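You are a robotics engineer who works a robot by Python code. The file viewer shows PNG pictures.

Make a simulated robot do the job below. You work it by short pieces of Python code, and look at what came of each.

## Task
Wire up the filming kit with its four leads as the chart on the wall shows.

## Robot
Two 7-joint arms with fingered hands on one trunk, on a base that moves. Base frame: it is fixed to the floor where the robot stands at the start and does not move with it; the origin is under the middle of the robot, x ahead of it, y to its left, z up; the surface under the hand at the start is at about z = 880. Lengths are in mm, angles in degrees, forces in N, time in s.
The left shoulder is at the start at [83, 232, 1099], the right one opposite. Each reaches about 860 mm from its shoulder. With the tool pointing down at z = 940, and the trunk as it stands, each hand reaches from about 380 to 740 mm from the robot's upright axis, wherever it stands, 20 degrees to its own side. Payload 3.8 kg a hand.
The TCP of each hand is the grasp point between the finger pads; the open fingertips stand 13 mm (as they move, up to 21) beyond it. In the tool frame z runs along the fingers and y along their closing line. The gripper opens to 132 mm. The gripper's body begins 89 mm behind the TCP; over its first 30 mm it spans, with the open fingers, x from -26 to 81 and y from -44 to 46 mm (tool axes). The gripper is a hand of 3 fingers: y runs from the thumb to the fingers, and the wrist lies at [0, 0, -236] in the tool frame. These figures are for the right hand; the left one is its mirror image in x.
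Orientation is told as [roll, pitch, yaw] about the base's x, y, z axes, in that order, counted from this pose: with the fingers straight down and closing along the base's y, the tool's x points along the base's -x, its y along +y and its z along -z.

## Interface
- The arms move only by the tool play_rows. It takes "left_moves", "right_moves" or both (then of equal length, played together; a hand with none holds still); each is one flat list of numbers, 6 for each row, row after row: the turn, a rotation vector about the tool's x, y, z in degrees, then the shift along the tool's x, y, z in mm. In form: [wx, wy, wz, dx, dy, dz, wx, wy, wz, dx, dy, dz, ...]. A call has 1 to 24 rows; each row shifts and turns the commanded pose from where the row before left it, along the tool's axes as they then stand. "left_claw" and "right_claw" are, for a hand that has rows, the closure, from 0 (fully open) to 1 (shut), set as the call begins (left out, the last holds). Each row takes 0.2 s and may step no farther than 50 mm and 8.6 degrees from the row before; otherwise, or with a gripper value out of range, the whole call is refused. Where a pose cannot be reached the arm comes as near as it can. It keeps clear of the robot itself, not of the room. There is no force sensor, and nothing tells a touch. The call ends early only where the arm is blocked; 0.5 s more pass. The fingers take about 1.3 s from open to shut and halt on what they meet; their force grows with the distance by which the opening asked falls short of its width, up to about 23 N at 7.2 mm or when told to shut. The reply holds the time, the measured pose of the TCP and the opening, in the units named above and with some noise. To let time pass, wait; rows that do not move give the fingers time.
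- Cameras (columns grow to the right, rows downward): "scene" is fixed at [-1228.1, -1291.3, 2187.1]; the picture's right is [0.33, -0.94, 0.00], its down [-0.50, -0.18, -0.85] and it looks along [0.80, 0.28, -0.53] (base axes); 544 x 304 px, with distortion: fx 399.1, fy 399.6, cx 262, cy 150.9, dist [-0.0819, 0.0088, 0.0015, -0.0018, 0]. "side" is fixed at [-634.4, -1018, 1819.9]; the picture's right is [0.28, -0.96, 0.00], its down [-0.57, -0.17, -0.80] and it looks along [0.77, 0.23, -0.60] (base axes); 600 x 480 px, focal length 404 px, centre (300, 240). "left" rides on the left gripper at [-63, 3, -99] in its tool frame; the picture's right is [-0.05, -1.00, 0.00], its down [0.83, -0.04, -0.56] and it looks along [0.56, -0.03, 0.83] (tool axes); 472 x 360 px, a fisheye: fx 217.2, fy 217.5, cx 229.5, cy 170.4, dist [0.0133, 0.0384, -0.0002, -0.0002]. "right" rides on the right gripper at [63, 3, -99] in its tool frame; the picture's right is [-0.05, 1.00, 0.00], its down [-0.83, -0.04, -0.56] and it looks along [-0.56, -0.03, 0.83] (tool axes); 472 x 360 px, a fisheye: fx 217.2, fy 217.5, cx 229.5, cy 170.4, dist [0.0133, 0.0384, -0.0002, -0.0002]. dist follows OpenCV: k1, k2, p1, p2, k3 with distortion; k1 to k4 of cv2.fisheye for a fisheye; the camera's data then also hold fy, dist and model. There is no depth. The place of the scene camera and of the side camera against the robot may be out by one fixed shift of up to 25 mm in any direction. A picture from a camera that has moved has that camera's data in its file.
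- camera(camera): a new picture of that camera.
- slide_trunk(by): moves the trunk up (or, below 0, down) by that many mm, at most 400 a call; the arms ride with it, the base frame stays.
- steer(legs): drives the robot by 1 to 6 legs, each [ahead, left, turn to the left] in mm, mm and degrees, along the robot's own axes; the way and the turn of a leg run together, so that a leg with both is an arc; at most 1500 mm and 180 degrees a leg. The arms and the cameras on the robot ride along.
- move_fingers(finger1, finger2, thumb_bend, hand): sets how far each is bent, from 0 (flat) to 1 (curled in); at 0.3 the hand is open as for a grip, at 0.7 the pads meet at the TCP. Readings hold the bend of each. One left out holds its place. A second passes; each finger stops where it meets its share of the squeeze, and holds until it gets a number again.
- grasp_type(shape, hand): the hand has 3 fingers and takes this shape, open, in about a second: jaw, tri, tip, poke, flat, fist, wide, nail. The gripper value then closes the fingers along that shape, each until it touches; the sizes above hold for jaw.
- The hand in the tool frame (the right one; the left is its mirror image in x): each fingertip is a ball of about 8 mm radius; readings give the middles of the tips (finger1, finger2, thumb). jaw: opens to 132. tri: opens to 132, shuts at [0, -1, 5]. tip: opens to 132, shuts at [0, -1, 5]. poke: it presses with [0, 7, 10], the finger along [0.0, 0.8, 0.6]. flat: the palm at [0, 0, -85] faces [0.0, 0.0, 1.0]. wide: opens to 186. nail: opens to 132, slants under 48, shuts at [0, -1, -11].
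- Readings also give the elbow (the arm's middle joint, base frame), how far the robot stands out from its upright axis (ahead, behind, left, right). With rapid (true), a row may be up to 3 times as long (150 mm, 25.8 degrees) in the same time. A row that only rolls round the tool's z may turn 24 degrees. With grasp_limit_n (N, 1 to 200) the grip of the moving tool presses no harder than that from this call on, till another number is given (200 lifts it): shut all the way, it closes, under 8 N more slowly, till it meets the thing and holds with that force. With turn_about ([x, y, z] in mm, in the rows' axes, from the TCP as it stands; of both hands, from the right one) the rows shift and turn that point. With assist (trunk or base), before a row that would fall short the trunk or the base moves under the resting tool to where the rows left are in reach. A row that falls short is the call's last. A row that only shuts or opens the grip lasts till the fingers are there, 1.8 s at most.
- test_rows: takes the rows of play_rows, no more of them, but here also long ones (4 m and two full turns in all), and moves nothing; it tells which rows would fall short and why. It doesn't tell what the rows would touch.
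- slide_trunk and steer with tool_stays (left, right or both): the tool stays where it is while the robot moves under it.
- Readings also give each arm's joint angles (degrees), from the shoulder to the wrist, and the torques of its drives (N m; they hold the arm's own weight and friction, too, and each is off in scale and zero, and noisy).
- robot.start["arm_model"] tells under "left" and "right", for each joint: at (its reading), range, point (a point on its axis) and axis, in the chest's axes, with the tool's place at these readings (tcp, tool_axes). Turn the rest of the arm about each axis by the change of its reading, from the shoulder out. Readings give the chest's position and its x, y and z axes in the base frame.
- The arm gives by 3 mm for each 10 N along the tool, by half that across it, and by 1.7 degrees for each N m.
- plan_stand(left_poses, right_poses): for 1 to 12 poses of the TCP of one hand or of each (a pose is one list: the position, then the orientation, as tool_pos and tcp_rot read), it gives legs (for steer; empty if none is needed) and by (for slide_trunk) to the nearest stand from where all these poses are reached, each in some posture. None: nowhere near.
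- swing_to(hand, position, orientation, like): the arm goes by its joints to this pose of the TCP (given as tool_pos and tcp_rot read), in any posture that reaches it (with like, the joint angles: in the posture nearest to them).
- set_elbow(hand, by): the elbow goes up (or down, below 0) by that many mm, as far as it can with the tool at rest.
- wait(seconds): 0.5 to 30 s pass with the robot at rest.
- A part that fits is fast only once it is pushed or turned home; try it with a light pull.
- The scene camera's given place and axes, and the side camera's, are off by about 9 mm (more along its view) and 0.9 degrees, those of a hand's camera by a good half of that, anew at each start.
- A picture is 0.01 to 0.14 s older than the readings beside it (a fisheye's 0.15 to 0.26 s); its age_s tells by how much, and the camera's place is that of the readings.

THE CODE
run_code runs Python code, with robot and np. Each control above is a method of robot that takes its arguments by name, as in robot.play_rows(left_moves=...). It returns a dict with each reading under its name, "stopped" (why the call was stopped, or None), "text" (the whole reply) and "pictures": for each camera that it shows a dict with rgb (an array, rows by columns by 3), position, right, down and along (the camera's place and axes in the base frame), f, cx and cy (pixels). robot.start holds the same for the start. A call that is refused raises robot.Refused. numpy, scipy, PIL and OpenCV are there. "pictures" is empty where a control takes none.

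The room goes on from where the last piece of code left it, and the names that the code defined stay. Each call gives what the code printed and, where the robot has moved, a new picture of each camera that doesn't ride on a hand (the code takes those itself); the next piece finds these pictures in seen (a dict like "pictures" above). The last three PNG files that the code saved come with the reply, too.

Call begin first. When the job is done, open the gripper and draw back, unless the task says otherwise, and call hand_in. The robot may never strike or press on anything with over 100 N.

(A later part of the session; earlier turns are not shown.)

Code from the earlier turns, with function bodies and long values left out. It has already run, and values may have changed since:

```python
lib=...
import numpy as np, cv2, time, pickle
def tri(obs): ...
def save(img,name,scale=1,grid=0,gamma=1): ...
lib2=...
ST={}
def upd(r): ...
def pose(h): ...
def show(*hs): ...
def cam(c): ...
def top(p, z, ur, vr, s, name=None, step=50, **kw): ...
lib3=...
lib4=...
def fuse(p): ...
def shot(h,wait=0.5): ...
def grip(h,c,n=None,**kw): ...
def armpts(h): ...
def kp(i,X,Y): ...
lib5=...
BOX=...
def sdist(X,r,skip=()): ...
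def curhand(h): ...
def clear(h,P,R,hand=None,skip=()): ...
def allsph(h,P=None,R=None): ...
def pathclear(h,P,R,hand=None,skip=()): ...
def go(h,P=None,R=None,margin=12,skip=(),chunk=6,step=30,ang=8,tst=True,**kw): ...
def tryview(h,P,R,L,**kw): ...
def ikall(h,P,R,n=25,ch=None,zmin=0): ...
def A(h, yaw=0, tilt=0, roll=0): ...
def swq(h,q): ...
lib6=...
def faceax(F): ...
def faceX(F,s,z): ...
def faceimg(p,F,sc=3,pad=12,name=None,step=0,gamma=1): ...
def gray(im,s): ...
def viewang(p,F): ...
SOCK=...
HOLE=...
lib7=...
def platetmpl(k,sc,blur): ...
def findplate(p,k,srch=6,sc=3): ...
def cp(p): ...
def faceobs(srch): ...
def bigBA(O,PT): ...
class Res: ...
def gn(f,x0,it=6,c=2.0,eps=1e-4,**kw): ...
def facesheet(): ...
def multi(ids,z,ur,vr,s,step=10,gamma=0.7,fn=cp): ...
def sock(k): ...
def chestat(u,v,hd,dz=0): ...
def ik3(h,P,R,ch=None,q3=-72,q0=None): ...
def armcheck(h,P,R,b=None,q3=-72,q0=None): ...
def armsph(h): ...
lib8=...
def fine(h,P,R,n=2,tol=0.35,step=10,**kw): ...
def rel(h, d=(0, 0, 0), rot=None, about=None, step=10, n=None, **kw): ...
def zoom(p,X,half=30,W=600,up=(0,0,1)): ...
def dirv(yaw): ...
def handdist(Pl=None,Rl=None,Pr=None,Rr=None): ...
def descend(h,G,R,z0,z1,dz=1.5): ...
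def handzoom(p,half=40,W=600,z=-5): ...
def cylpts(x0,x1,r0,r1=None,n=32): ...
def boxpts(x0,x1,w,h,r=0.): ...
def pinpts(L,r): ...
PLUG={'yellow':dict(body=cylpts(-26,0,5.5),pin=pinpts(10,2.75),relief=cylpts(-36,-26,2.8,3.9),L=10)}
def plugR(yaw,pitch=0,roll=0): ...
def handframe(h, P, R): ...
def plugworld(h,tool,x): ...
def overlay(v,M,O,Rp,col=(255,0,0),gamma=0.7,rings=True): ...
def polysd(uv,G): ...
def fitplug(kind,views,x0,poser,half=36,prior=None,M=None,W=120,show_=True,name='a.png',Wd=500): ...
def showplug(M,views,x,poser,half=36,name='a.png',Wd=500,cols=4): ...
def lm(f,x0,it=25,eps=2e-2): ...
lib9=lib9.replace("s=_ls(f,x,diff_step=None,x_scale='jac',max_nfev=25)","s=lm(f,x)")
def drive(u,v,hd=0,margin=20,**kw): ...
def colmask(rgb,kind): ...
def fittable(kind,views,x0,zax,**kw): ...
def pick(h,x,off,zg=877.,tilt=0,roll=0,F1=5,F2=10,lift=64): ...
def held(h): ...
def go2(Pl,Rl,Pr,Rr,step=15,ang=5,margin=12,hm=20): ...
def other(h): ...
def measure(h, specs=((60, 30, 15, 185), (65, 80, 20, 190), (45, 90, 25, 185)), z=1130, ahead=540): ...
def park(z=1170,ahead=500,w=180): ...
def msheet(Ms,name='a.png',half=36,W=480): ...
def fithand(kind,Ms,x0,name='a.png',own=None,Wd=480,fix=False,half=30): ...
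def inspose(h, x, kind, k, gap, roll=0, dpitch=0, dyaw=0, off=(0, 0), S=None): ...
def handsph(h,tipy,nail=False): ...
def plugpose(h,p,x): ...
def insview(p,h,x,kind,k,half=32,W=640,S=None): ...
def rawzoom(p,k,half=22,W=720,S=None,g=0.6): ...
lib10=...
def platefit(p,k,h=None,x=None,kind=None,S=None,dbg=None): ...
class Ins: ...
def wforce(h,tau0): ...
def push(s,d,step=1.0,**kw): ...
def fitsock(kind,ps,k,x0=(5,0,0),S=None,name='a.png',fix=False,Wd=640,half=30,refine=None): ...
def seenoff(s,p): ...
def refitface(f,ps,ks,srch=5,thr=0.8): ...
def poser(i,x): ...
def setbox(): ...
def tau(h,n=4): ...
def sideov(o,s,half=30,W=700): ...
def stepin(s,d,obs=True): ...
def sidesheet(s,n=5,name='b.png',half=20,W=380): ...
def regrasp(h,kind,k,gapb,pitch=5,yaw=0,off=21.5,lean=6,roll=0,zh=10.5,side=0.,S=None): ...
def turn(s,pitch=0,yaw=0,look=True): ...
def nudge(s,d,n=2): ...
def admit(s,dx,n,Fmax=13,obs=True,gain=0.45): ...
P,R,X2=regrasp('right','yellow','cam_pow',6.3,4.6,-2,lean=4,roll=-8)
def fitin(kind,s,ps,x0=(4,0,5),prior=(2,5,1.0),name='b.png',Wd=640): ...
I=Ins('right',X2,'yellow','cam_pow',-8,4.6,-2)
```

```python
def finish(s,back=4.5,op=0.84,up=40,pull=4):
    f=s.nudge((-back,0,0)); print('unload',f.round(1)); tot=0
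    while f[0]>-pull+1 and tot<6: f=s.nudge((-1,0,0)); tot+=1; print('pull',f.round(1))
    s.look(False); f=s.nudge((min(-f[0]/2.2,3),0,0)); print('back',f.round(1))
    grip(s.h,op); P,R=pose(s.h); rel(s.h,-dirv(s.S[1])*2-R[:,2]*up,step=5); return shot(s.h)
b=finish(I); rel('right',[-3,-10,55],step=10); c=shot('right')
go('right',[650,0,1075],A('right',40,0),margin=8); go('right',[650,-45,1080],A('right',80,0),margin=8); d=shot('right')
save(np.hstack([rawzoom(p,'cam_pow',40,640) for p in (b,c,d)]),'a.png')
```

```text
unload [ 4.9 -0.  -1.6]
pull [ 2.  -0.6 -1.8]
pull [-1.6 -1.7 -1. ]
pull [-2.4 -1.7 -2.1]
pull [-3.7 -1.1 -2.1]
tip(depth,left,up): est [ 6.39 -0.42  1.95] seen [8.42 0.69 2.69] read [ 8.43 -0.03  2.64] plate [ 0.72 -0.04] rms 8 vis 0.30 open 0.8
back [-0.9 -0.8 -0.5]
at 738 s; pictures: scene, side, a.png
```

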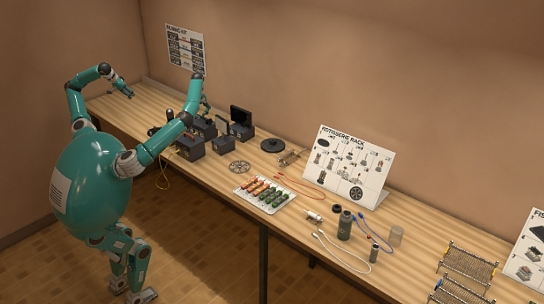

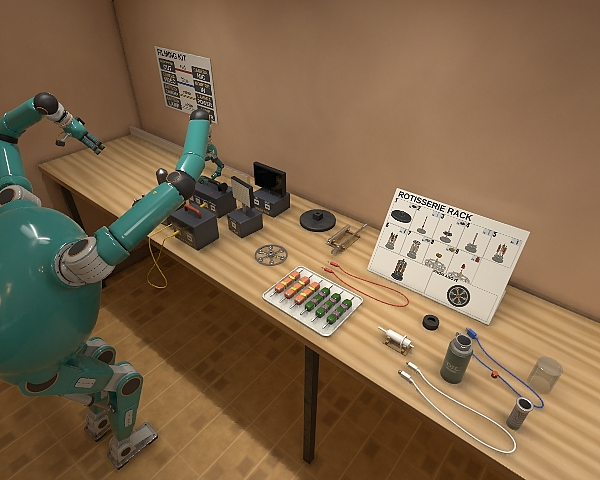

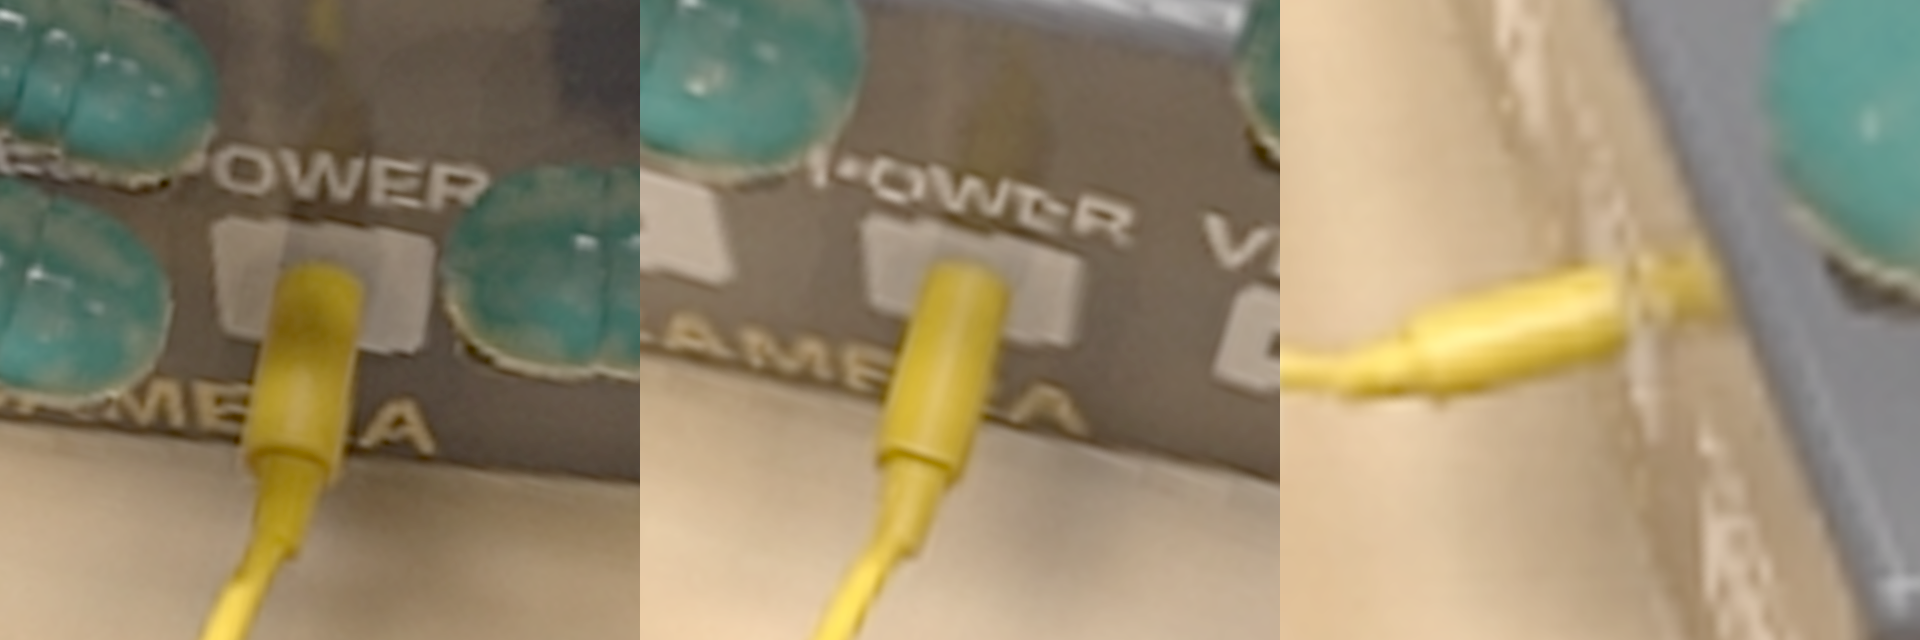

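```python
import inspect
import types
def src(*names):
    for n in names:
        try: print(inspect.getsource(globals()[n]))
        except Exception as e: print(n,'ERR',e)
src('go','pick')
print(PLUG['yellow']['body'].min(0),PLUG['yellow']['body'].max(0),PLUG['yellow']['pin'].min(0),PLUG['yellow']['pin'].max(0),PLUG['yellow']['relief'].min(0),PLUG['yellow']['relief'].max(0))
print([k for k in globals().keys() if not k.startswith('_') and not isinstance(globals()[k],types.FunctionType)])
```

```text
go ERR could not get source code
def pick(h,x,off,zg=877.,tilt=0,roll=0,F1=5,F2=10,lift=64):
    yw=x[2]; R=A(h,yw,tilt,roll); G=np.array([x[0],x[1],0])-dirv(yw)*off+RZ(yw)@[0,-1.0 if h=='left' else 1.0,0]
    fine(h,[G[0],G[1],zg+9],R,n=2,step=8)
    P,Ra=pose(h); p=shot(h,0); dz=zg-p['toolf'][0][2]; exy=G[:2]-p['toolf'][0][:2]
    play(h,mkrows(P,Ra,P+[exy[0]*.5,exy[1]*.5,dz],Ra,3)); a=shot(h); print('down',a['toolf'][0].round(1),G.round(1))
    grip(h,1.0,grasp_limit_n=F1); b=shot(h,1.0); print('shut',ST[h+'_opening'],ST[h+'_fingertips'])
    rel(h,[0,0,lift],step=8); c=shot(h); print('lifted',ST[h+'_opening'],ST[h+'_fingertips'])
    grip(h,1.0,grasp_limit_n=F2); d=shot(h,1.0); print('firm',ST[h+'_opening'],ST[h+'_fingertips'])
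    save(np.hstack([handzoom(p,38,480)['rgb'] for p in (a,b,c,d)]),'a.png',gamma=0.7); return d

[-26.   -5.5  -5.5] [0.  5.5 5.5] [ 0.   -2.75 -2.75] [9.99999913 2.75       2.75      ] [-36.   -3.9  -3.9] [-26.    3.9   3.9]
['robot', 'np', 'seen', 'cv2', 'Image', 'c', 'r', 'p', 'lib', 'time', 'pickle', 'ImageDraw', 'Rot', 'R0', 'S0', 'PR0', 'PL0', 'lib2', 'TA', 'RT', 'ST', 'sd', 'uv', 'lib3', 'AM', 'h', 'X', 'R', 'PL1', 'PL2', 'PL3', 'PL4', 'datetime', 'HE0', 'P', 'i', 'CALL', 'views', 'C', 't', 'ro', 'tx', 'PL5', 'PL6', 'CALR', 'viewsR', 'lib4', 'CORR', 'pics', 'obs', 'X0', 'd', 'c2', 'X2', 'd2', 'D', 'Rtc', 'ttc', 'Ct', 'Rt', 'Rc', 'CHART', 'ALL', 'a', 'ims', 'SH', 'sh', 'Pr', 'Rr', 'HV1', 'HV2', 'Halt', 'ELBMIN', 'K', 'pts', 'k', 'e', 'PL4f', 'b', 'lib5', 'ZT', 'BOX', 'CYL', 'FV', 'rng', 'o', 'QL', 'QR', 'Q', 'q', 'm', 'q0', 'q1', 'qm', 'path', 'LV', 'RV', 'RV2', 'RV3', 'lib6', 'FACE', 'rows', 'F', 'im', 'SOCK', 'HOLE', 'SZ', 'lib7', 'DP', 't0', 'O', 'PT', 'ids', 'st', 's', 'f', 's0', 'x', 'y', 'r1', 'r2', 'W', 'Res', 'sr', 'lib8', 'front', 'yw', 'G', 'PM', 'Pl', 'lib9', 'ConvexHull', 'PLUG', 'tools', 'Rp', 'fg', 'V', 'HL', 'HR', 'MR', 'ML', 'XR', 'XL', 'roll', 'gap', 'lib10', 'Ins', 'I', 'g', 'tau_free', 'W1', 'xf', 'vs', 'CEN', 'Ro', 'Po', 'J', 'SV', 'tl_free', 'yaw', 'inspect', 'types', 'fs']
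at 738 s; pictures: none, as the robot has not moved
```

```python
import re
def fromlib(name):
    for L in (lib10,lib9,lib8,lib7,lib6,lib5,lib4,lib3,lib2,lib):
        m=re.search(r'^def %s\(.*?(?=^\S)'%name,L+'\nX',re.S|re.M)
        if m: return m.group(0)
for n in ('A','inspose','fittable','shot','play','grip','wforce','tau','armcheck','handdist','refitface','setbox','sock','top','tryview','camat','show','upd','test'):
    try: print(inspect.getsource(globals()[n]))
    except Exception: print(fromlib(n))
print(HOLE,SOCK)
save(np.asarray(cam('side')['rgb']),'a.png',2)
```

```text
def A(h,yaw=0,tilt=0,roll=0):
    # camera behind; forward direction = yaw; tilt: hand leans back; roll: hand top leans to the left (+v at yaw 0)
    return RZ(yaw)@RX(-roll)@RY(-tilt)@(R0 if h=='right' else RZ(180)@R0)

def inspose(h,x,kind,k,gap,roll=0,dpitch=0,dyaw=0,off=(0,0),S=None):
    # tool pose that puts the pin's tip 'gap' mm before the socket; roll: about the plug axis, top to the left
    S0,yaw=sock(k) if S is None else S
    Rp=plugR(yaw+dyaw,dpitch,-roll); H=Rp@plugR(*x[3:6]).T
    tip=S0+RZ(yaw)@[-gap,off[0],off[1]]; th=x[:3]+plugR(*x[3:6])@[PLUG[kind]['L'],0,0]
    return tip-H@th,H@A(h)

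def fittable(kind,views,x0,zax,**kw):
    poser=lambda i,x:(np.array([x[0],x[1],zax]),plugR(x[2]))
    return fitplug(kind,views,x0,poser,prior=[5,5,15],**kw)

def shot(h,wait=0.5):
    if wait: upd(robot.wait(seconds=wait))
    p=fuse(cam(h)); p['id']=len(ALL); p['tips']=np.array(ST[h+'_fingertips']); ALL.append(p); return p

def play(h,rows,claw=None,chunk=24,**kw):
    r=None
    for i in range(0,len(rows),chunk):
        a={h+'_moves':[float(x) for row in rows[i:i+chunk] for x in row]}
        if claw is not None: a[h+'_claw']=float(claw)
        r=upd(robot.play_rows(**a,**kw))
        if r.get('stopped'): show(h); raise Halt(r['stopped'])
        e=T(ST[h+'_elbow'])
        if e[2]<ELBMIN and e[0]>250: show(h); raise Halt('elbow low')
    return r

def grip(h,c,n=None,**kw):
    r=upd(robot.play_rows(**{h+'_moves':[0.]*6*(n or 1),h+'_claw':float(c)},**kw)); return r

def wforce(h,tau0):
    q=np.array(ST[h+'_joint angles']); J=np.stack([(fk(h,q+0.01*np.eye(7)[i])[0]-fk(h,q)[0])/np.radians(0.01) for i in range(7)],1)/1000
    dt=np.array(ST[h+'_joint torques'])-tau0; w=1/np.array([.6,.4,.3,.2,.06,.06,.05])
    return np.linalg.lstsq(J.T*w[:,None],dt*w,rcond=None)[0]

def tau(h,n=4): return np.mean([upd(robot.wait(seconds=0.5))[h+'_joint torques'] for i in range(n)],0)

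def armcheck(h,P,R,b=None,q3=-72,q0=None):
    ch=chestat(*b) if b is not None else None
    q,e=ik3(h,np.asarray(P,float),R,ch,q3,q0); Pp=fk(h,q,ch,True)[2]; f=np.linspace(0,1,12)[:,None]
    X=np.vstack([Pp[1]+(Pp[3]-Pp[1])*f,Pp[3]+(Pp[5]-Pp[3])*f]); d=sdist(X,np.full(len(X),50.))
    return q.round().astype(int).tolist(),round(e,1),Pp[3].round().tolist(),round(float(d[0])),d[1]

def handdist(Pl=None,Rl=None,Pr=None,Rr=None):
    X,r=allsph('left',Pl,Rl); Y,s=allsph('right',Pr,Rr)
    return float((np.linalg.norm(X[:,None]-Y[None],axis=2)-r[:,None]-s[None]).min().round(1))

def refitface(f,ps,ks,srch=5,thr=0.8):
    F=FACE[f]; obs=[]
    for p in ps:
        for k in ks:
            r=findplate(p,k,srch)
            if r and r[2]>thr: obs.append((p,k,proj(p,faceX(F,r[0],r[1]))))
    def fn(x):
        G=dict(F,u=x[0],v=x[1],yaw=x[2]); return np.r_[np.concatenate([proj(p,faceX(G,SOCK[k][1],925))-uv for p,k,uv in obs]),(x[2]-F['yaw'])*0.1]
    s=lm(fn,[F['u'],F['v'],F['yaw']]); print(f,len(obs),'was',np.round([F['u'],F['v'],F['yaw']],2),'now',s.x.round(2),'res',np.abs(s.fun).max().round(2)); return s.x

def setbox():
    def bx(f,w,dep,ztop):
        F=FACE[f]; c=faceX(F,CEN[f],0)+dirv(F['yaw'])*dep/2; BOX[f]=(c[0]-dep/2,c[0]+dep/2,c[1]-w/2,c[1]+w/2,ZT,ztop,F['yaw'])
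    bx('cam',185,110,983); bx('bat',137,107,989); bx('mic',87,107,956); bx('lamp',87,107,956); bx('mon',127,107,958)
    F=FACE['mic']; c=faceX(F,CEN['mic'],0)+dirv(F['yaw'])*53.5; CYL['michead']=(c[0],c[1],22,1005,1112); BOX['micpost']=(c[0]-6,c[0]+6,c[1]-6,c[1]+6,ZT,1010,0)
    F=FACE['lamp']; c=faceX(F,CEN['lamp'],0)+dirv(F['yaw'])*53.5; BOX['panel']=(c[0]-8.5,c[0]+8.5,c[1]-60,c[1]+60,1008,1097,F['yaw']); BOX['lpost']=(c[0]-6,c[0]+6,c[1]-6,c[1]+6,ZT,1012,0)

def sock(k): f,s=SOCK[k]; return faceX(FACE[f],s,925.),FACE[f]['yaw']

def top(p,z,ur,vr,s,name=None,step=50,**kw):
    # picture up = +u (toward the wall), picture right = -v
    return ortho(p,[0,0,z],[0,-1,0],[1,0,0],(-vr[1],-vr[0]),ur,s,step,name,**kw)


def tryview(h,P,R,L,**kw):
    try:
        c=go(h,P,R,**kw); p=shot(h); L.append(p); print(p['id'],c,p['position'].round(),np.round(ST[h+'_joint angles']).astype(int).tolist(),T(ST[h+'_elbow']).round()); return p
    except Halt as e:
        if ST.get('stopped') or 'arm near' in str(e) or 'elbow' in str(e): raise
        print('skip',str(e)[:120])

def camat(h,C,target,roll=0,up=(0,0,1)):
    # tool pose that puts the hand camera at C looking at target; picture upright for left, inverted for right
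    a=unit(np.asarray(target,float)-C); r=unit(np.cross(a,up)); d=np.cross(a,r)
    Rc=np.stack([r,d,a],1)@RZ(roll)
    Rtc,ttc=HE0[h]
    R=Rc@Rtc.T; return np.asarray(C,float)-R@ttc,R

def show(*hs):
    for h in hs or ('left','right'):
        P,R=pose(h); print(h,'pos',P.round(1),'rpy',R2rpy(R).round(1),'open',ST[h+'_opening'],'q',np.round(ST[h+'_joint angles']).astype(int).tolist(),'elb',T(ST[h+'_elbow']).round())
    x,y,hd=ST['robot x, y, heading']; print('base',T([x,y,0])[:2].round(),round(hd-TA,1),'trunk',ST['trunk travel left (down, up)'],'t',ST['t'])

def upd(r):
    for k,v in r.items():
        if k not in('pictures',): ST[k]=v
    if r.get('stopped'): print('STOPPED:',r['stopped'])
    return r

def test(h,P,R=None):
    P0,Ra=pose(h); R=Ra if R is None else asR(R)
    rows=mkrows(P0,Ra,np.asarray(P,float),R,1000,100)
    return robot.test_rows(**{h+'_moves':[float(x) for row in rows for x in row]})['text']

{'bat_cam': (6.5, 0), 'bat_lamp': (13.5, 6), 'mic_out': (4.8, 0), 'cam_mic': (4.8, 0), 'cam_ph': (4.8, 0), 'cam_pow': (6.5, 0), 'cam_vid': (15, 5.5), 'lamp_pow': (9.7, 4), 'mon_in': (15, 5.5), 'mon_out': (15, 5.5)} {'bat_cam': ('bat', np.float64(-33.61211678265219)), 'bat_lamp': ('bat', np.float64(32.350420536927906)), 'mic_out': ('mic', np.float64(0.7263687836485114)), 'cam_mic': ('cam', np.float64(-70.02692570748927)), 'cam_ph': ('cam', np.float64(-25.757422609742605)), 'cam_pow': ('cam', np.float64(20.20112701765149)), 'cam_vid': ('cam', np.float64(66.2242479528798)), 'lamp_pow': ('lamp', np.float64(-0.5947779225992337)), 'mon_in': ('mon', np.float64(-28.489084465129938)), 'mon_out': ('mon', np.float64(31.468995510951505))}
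at 738 s; pictures: a.png
```

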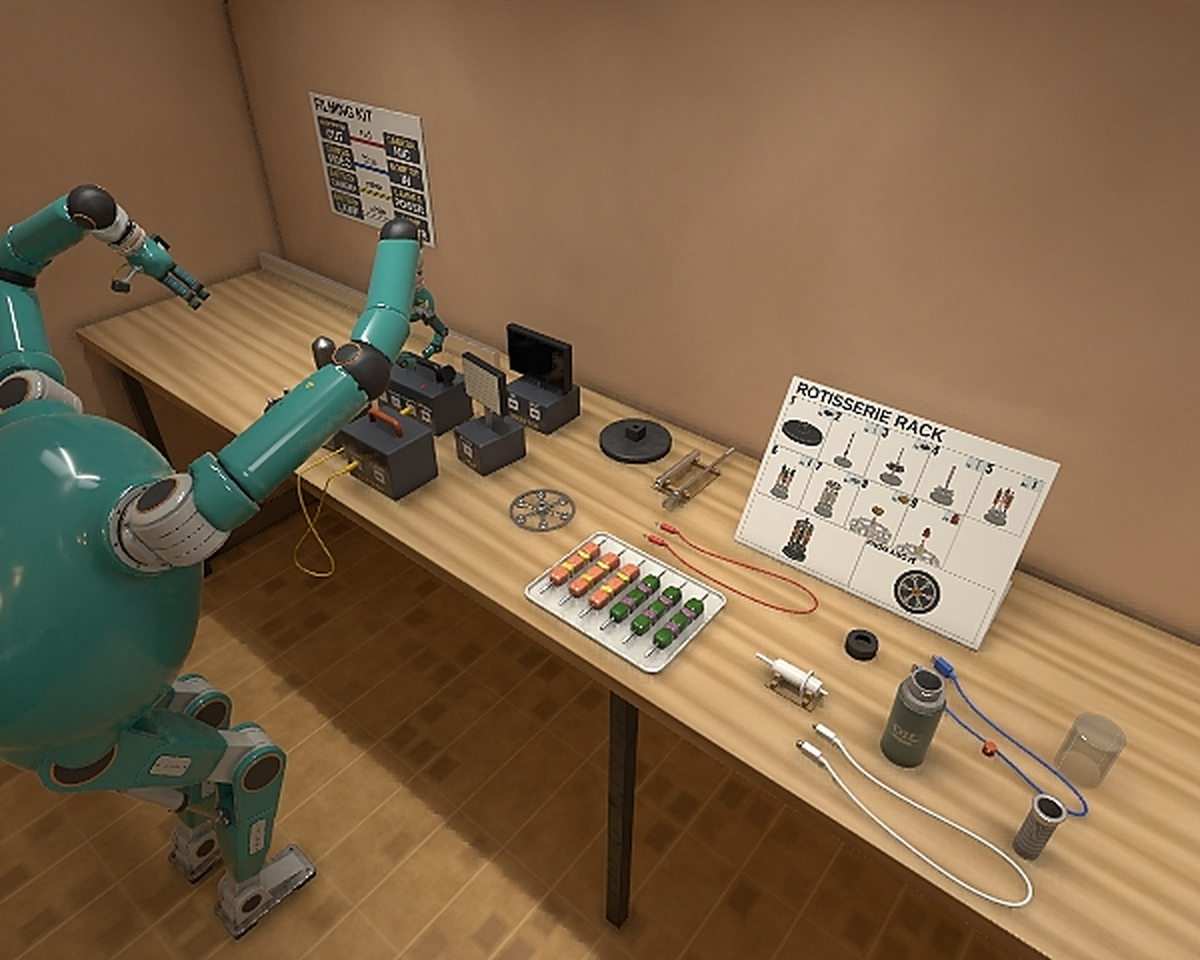

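```python
go('right',[630,-45,1135],A('right',70,3),margin=8)
go('right',[540,-100,1190],A('right',20,20),margin=12)
print(park(1200,480,200))
drive(60,-560,0)
show()
```

```text
275.6
left pos [ 544.2 -377.  1198.8] rpy [  0.1  20.1 159.8] open 22.6 q [142, 76, -64, 96, 111, -106, -51] elb [ 343. -135. 1253.]
right pos [ 542.6 -778.2 1200.9] rpy [  0.  -19.9  19.5] open 20.6 q [148, 79, -72, 96, 113, -104, -53] elb [  324. -1013.  1263.]
base [  61. -569.] 0.0 trunk [-379.0, 103.0] t 749.2
at 749 s; pictures: scene, side
```

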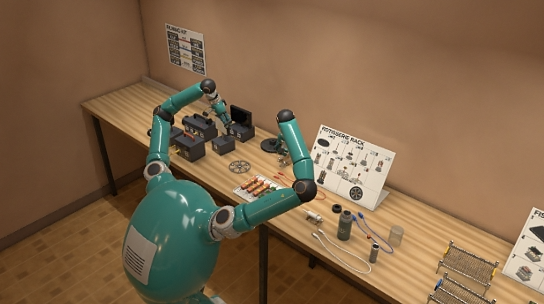

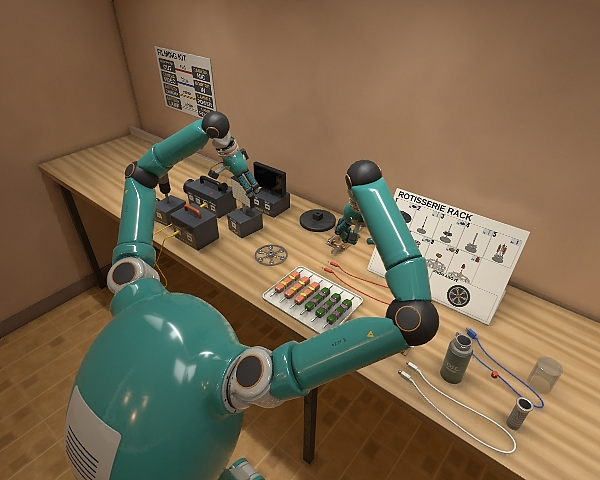

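```python
drive(150,-520,0)
RR=[]
grip('right',0.3)
tryview('right',[700,-620,1080],A('right',10,-15),RR)
tryview('right',[700,-600,1000],A('right',40,-10),RR)
save(np.hstack([p['rgb'] for p in RR]),'a.png',1.5,gamma=0.7)
top(RR[0],884,(560,900),(-960,-420),2,'b.png',gamma=0.7)
```

```text
225 (46.7, 'sign', [0, -18, -128]) [ 664. -624. 1184.] [140, 40, -91, 52, 124, -114, -56] [ 524. -781. 1238.]
226 (48.0, 'sign', [0, -18, -128]) [ 665. -625. 1102.] [135, 42, -90, 68, 115, -102, -76] [ 535. -794. 1210.]
at 756 s; pictures: scene, side, a.png, b.png
```

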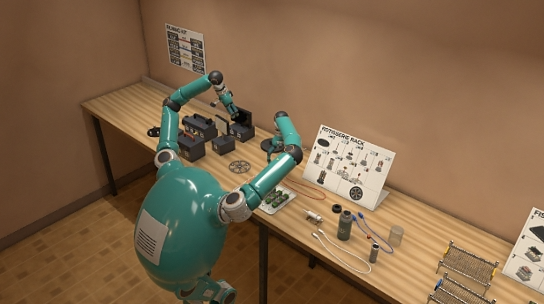

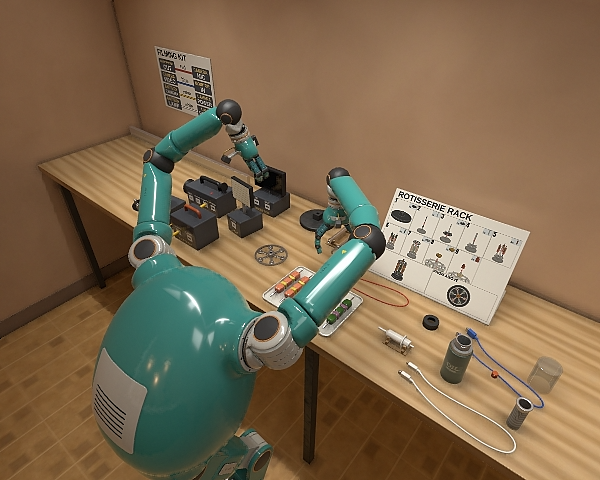

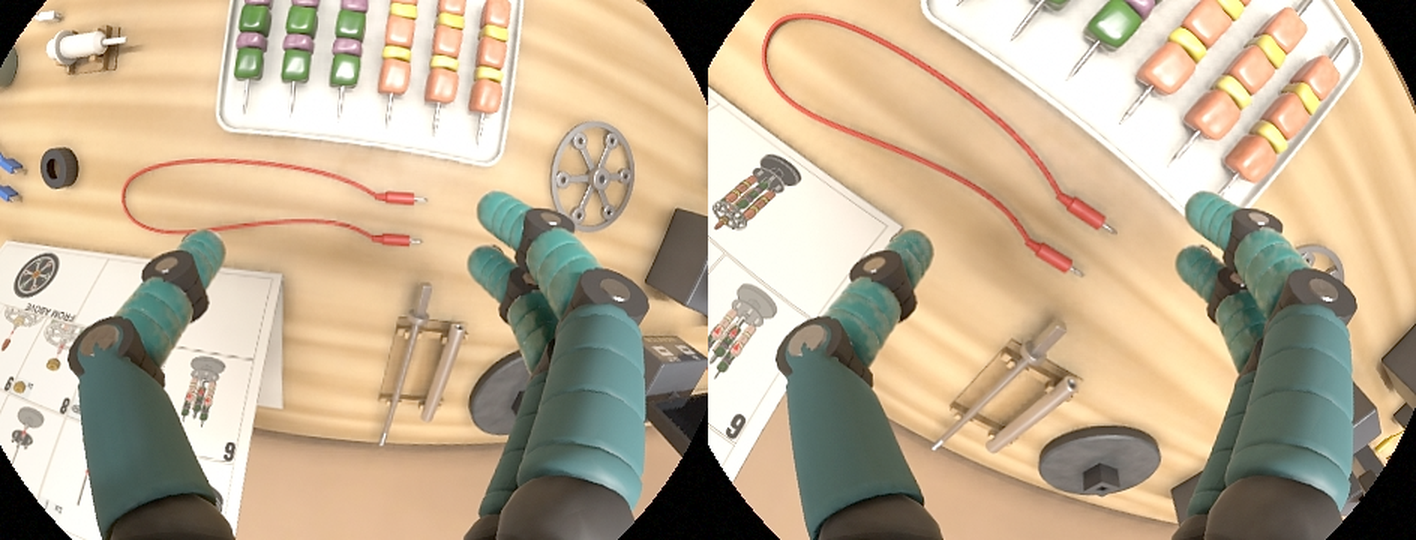

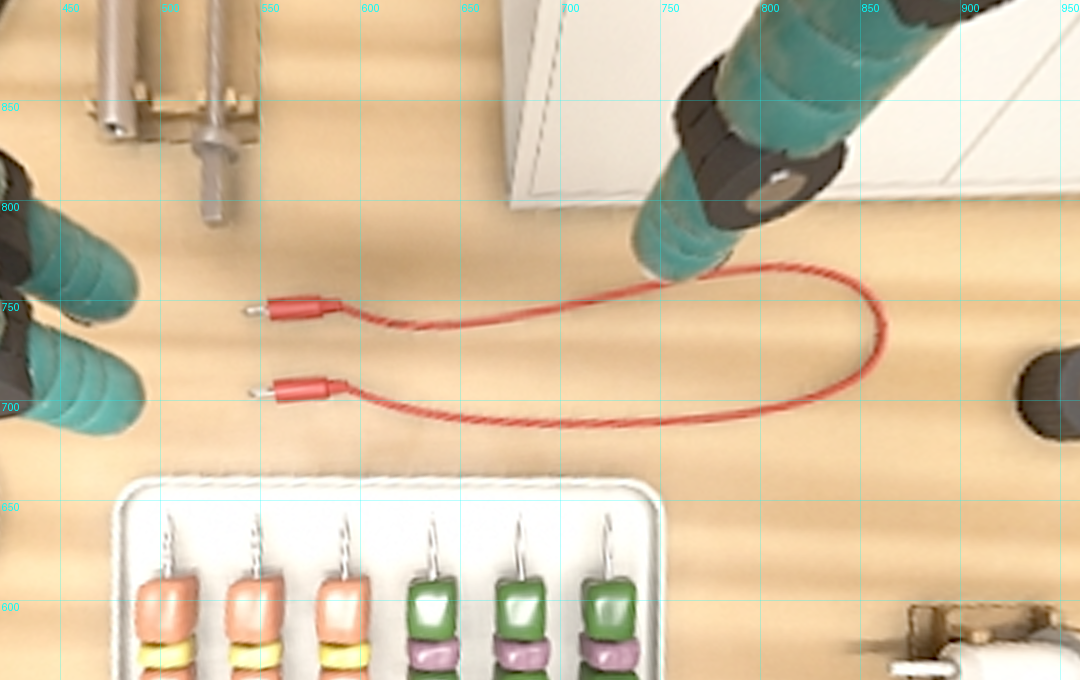

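```python
drive(170,-420,0)
tryview('right',[725,-575,950],A('right',60,0),RR)
tryview('right',[725,-575,935],A('right',90,0),RR)
tryview('right',[740,-570,935],A('right',15,0),RR,margin=8)
save(np.hstack([p['rgb'] for p in RR[2:]]),'a.png',1.2,gamma=0.7)
save(np.vstack([top(p,885,(690,765),(-610,-530),8,None,step=10,gamma=0.7) for p in RR[2:]]),'b.png')
```

```text
227 (22.2, 'tool', [0, -54, 5]) [ 692. -628. 1045.] [127, 60, -87, 88, 107, -89, -96] [ 528. -800. 1184.]
skip path too near: (6.7, 'tool', [0, -59, -23])
228 (25.2, 'tray', [12, 54, 5]) [ 679. -585. 1027.] [127, 58, -90, 84, 108, -86, -53] [ 534. -788. 1180.]
at 762 s; pictures: scene, side, a.png, b.png
```

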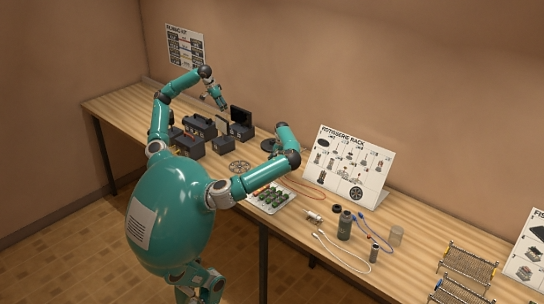

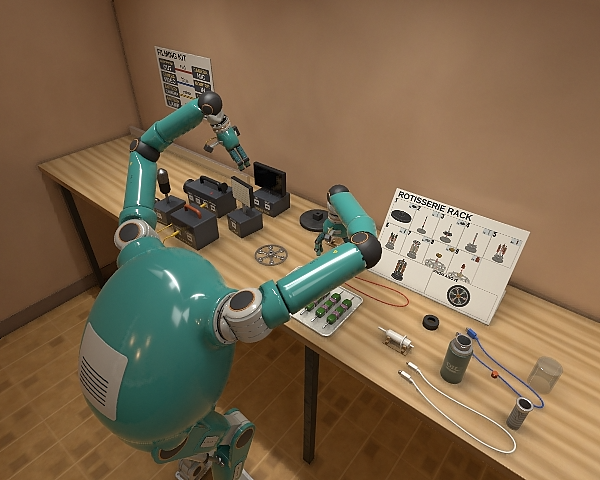

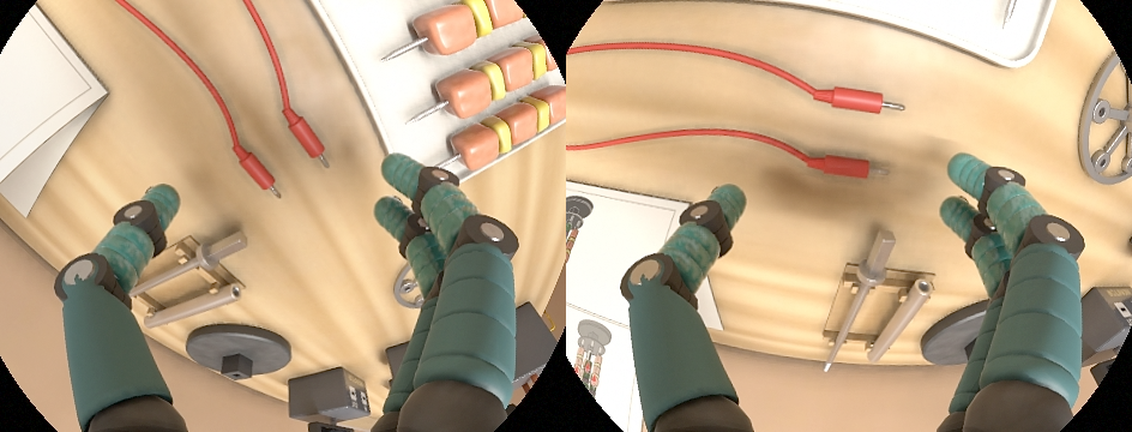

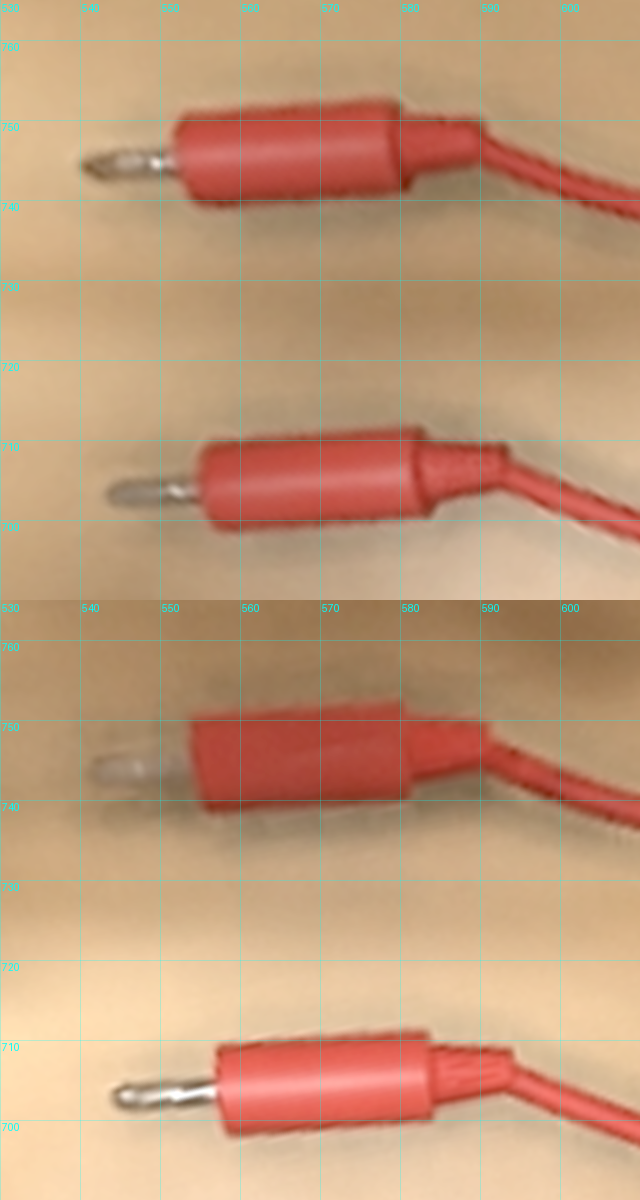

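```python
PLUG['red']=dict(body=cylpts(-26,0,5.5),pin=pinpts(13.5,1.75),relief=cylpts(-36,-26,2.4,3.4),L=13.5)
xa=fittable('red',RR[1:],[703.7,-557,94],885.5,name='a.png',half=30); xb=fittable('red',RR[1:],[744.5,-554,94],885.5,name='b.png',half=30); print(xa,xb)
# shaft end of the cradle & tray corner
s=1.2
def pix(k,x,y): return (x/1.2-472*k,y/1.2)
print(tri([(RR[2],pix(0,243,238)),(RR[3],pix(1,887,234)),(RR[1],((1061-708)/1.5,325/1.5)),(RR[0],(425/1.5,285/1.5))]))
save(np.hstack([top(RR[2],892,(630,700),(-600,-460),5,None,step=10,gamma=1.3),top(RR[3],892,(630,700),(-600,-460),5,None,step=10,gamma=1.3)]),'c.png')
```

```text
[ 703.66098154 -557.89898132   94.15156437] [ 744.25741683 -554.94342089   93.88786429]
(array([ 784.04833978, -530.79875585,  895.26681084]), [0.77, 1.16, 0.89, 0.92])
at 762 s; pictures: a.png, b.png, c.png
```

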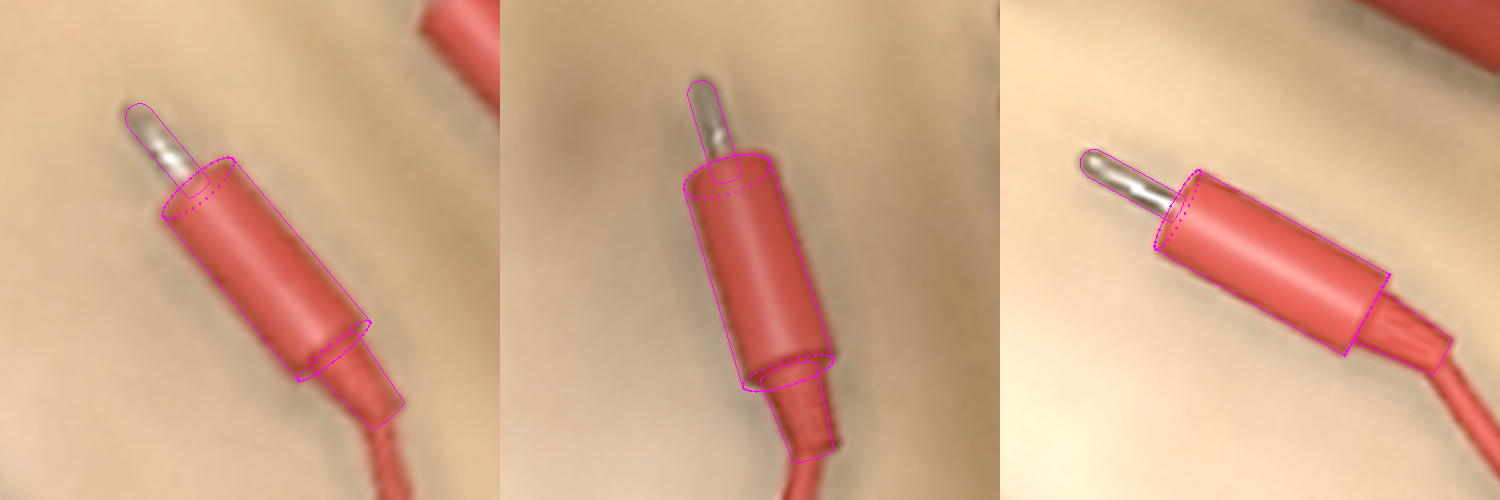

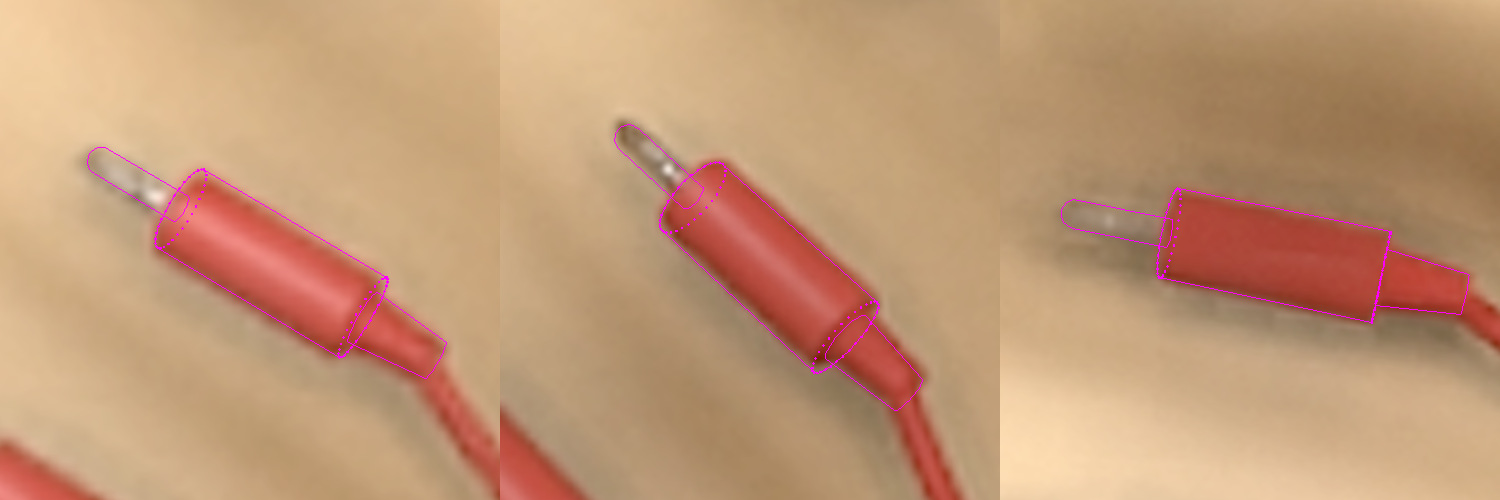

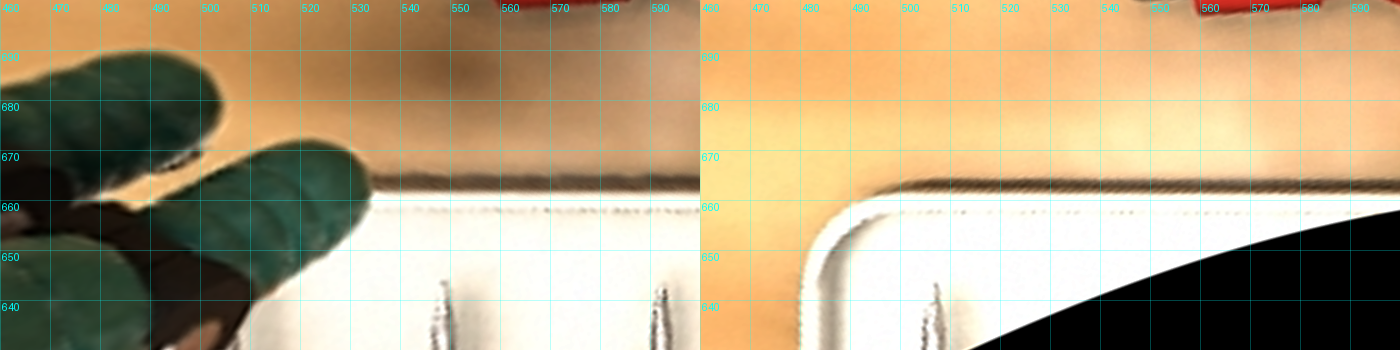

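```python
PLUG['red']=dict(body=cylpts(-26,0,5.5),pin=pinpts(14,1.75),relief=cylpts(-36,-26,2.4,3.4),L=14)
BOX['tool']=(826,1010,-550,-463,880,925,0); BOX['shaft']=(783,830,-540,-521,880,905,0); BOX['tray']=(452,664,-753,-479,880,893,0); BOX['skew']=(470,645,-740,-490,880,914,0)
BOX['sign']=(797,1000,-1110,-673,880,950,0); BOX['sign2']=(815,1000,-1110,-673,950,1200,0)
go('right',[750,-575,975],A('right',60,0))
upd(robot.grasp_type(shape='jaw',hand='right')); grip('right',0.52); print(ST['right_opening'],ST['right_fingertips'])
def rakepose(h,x,stand,side,off=16,z=894):
    # tool pose so that the two fingers' middle stands 'stand' mm beside the plug's axis
    ty=np.array(ST[h+'_fingertips'])[0,1]; R=A(h,x[2]); c=np.array([x[0],x[1],z])-dirv(x[2])*off
    return c+R[:,1]*(stand-ty),R
P,R=rakepose('right',xb,20.5,1); print(P,clear('right',P,R,skip=('table',)),clear('right',P-R[:,1]*42,R,skip=('table',)),armcheck('right',P-R[:,1]*42,R))
go('right',P+[0,0,45],R,margin=8)
p=fine('right',P+[0,0,18],R)
save(np.hstack([p['rgb'],cv2.resize(handzoom(p,60,480)['rgb'],(360,360))]),'a.png',1.5,gamma=0.7)
print(fittable('red',[p],xb,885.5,show_=False))
```

```text
move off by [ 3.5  1.7 -0.1] 0.2
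62.8 [[11.7, 39.1, 4.9], [-12.0, 38.6, 5.5], [-0.6, -40.8, 3.9]]
[ 763.8994755  -569.64544563  894.        ] (9.3, 'tool', [0, -53, -35]) (3.7, 'tool', [0, -52, -31]) ([114, 46, -72, 63, 92, -94, -142], np.float64(0.0), [566.0, -744.0, 1107.0], 41, 'sign2')
move off by [-2.3 -2.1  1. ] 0.2
[ 743.35273966 -553.49220508   94.11901825]
at 771 s; pictures: scene, side, a.png
```

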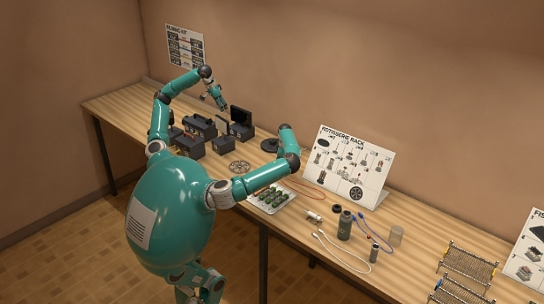

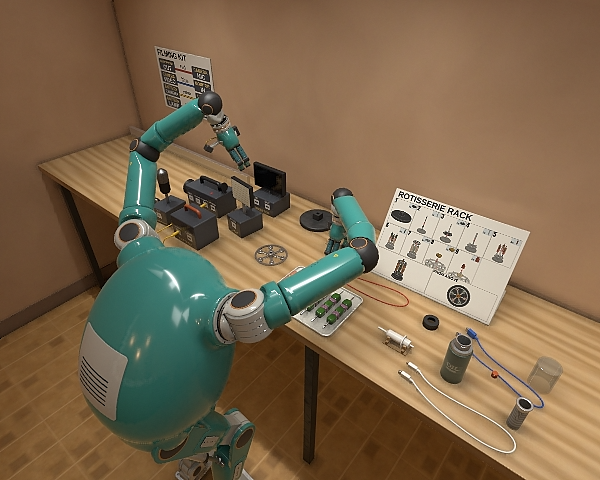

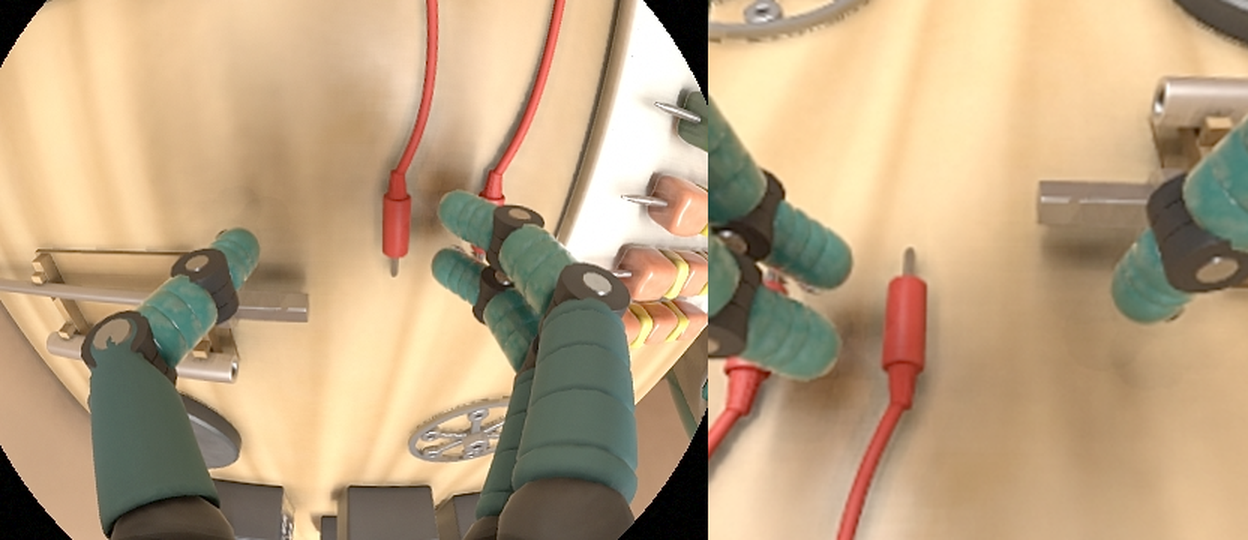

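```python
P,R=rakepose('right',[743.6,-554.2,92.],20.,1,off=16.5)
p=fine('right',P,R,step=5); print(p['toolf'][0])
rel('right',[22,-1,0],step=4); a=shot('right'); print(a['toolf'][0])
rel('right',[17,-1.5,0],step=4); b=shot('right'); print(b['toolf'][0])
rel('right',[-5,0,0],step=4); rel('right',[0,0,30],step=8); c=shot('right')
save(np.hstack([handzoom(q,70,480)['rgb'] for q in (p,a,b,c)]),'a.png',gamma=0.7)
top(c,885.5,(670,850),(-640,-500),5,'b.png',step=20,gamma=0.7)
```

```text
[ 762.6996654  -569.52023849  894.79780934]
[ 786.07510633 -570.60375206  894.93962915]
[ 802.045756   -571.5120255   895.34081533]
at 781 s; pictures: scene, side, a.png, b.png
```

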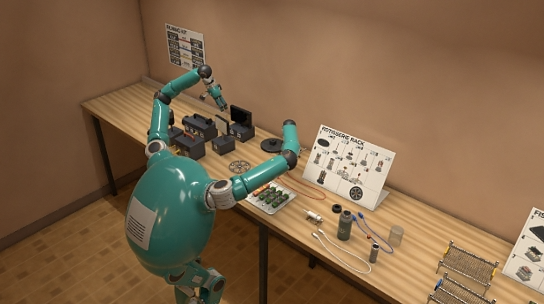

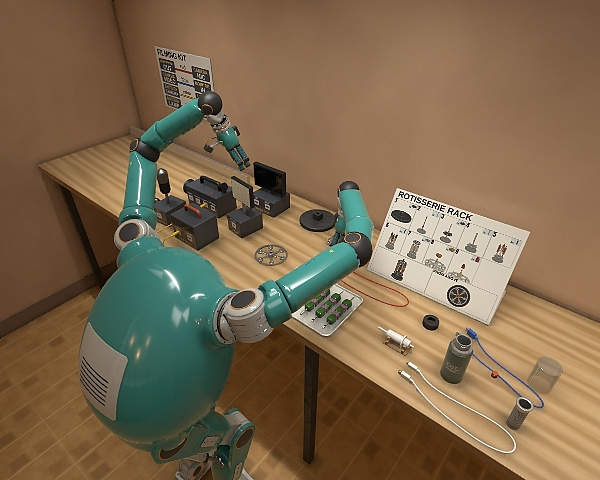

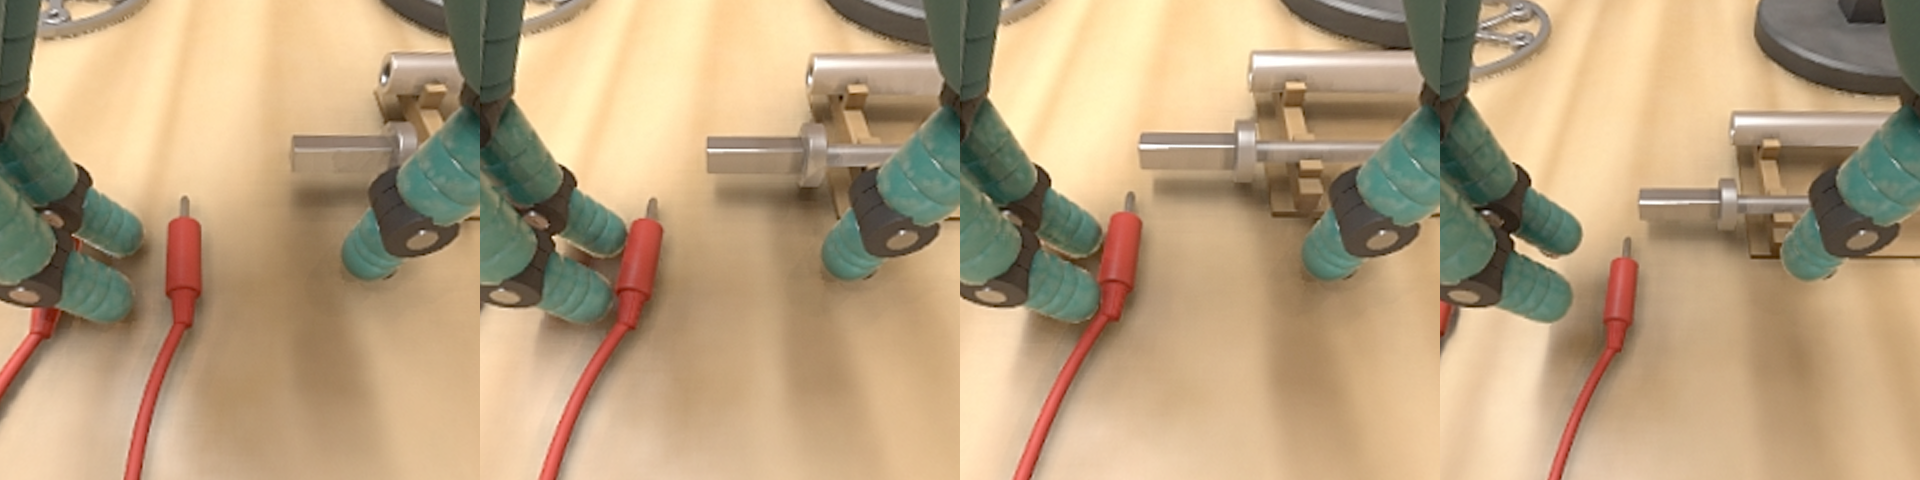

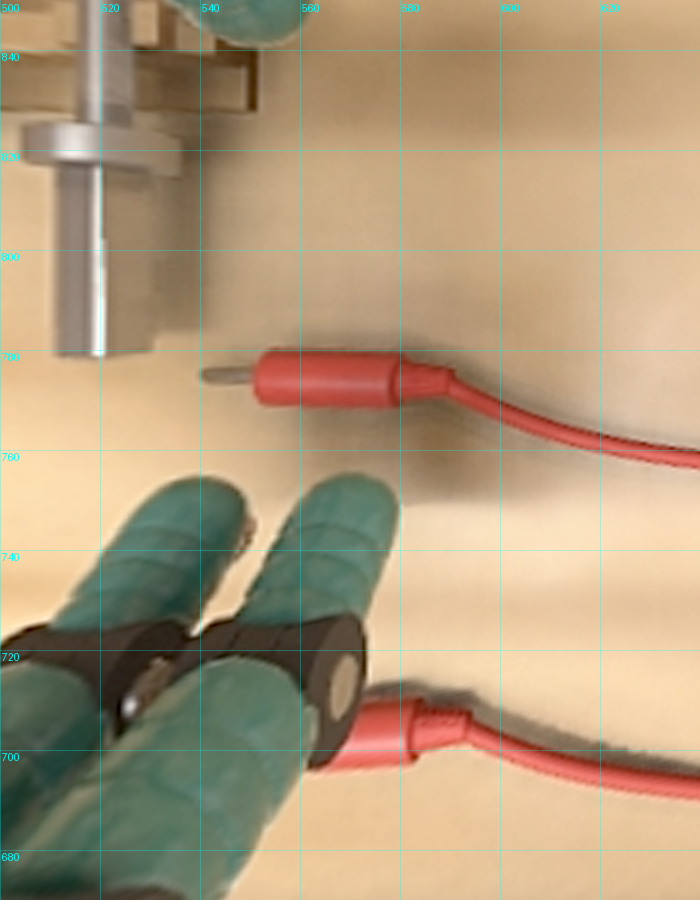

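```python
rel('right',[-35,-3,15],step=10); grip('right',0.22); print(ST['right_opening'],ST['right_fingertips'])
P,R=rakepose('right',[703.2,-557.3,93.],19.,1,off=15.5); print(P,clear('right',P,R,skip=('table',)),clear('right',P+[20,0,0],R,skip=('table',)))
go('right',P+[0,0,40],R,margin=5); p=fine('right',P+[0,0,16],R); print(fittable('red',[p],xa,885.5,show_=False))
p=fine('right',P,R,step=5); print(p['toolf'][0])
rel('right',[19.5,0,0],step=4); b=shot('right'); print(b['toolf'][0])
rel('right',[-5,0,0],step=4); rel('right',[0,0,35],step=8); c=shot('right')
save(np.hstack([handzoom(q,80,480)['rgb'] for q in (p,b,c)]),'a.png',gamma=0.7)
xa=fittable('red',[c],[716,-557,92],885.5,show_=False); xb=fittable('red',[c],[775,-554,90],885.5,show_=False); print(xa,xb)
top(c,885.5,(650,850),(-640,-500),4,'b.png',step=20,gamma=0.7)
```

```text
99.4 [[12.2, 59.4, 4.4], [-12.1, 59.5, 4.7], [0.1, -60.8, 3.9]]
[ 744.35584053 -570.66438516  894.        ] (10.2, 'tray', [-12, 62, -4]) (7.9, 'tool', [0, -62, -32])
[ 703.75081039 -557.18359228   94.62912948]
[ 744.96663108 -570.01984902  893.85751484]
[ 764.01209674 -570.69890811  894.33203989]
[ 716.06568676 -558.84090892   92.0077411 ] [ 775.78336858 -554.92127061   88.35934954]
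at 795 s; pictures: scene, side, a.png, b.png
```

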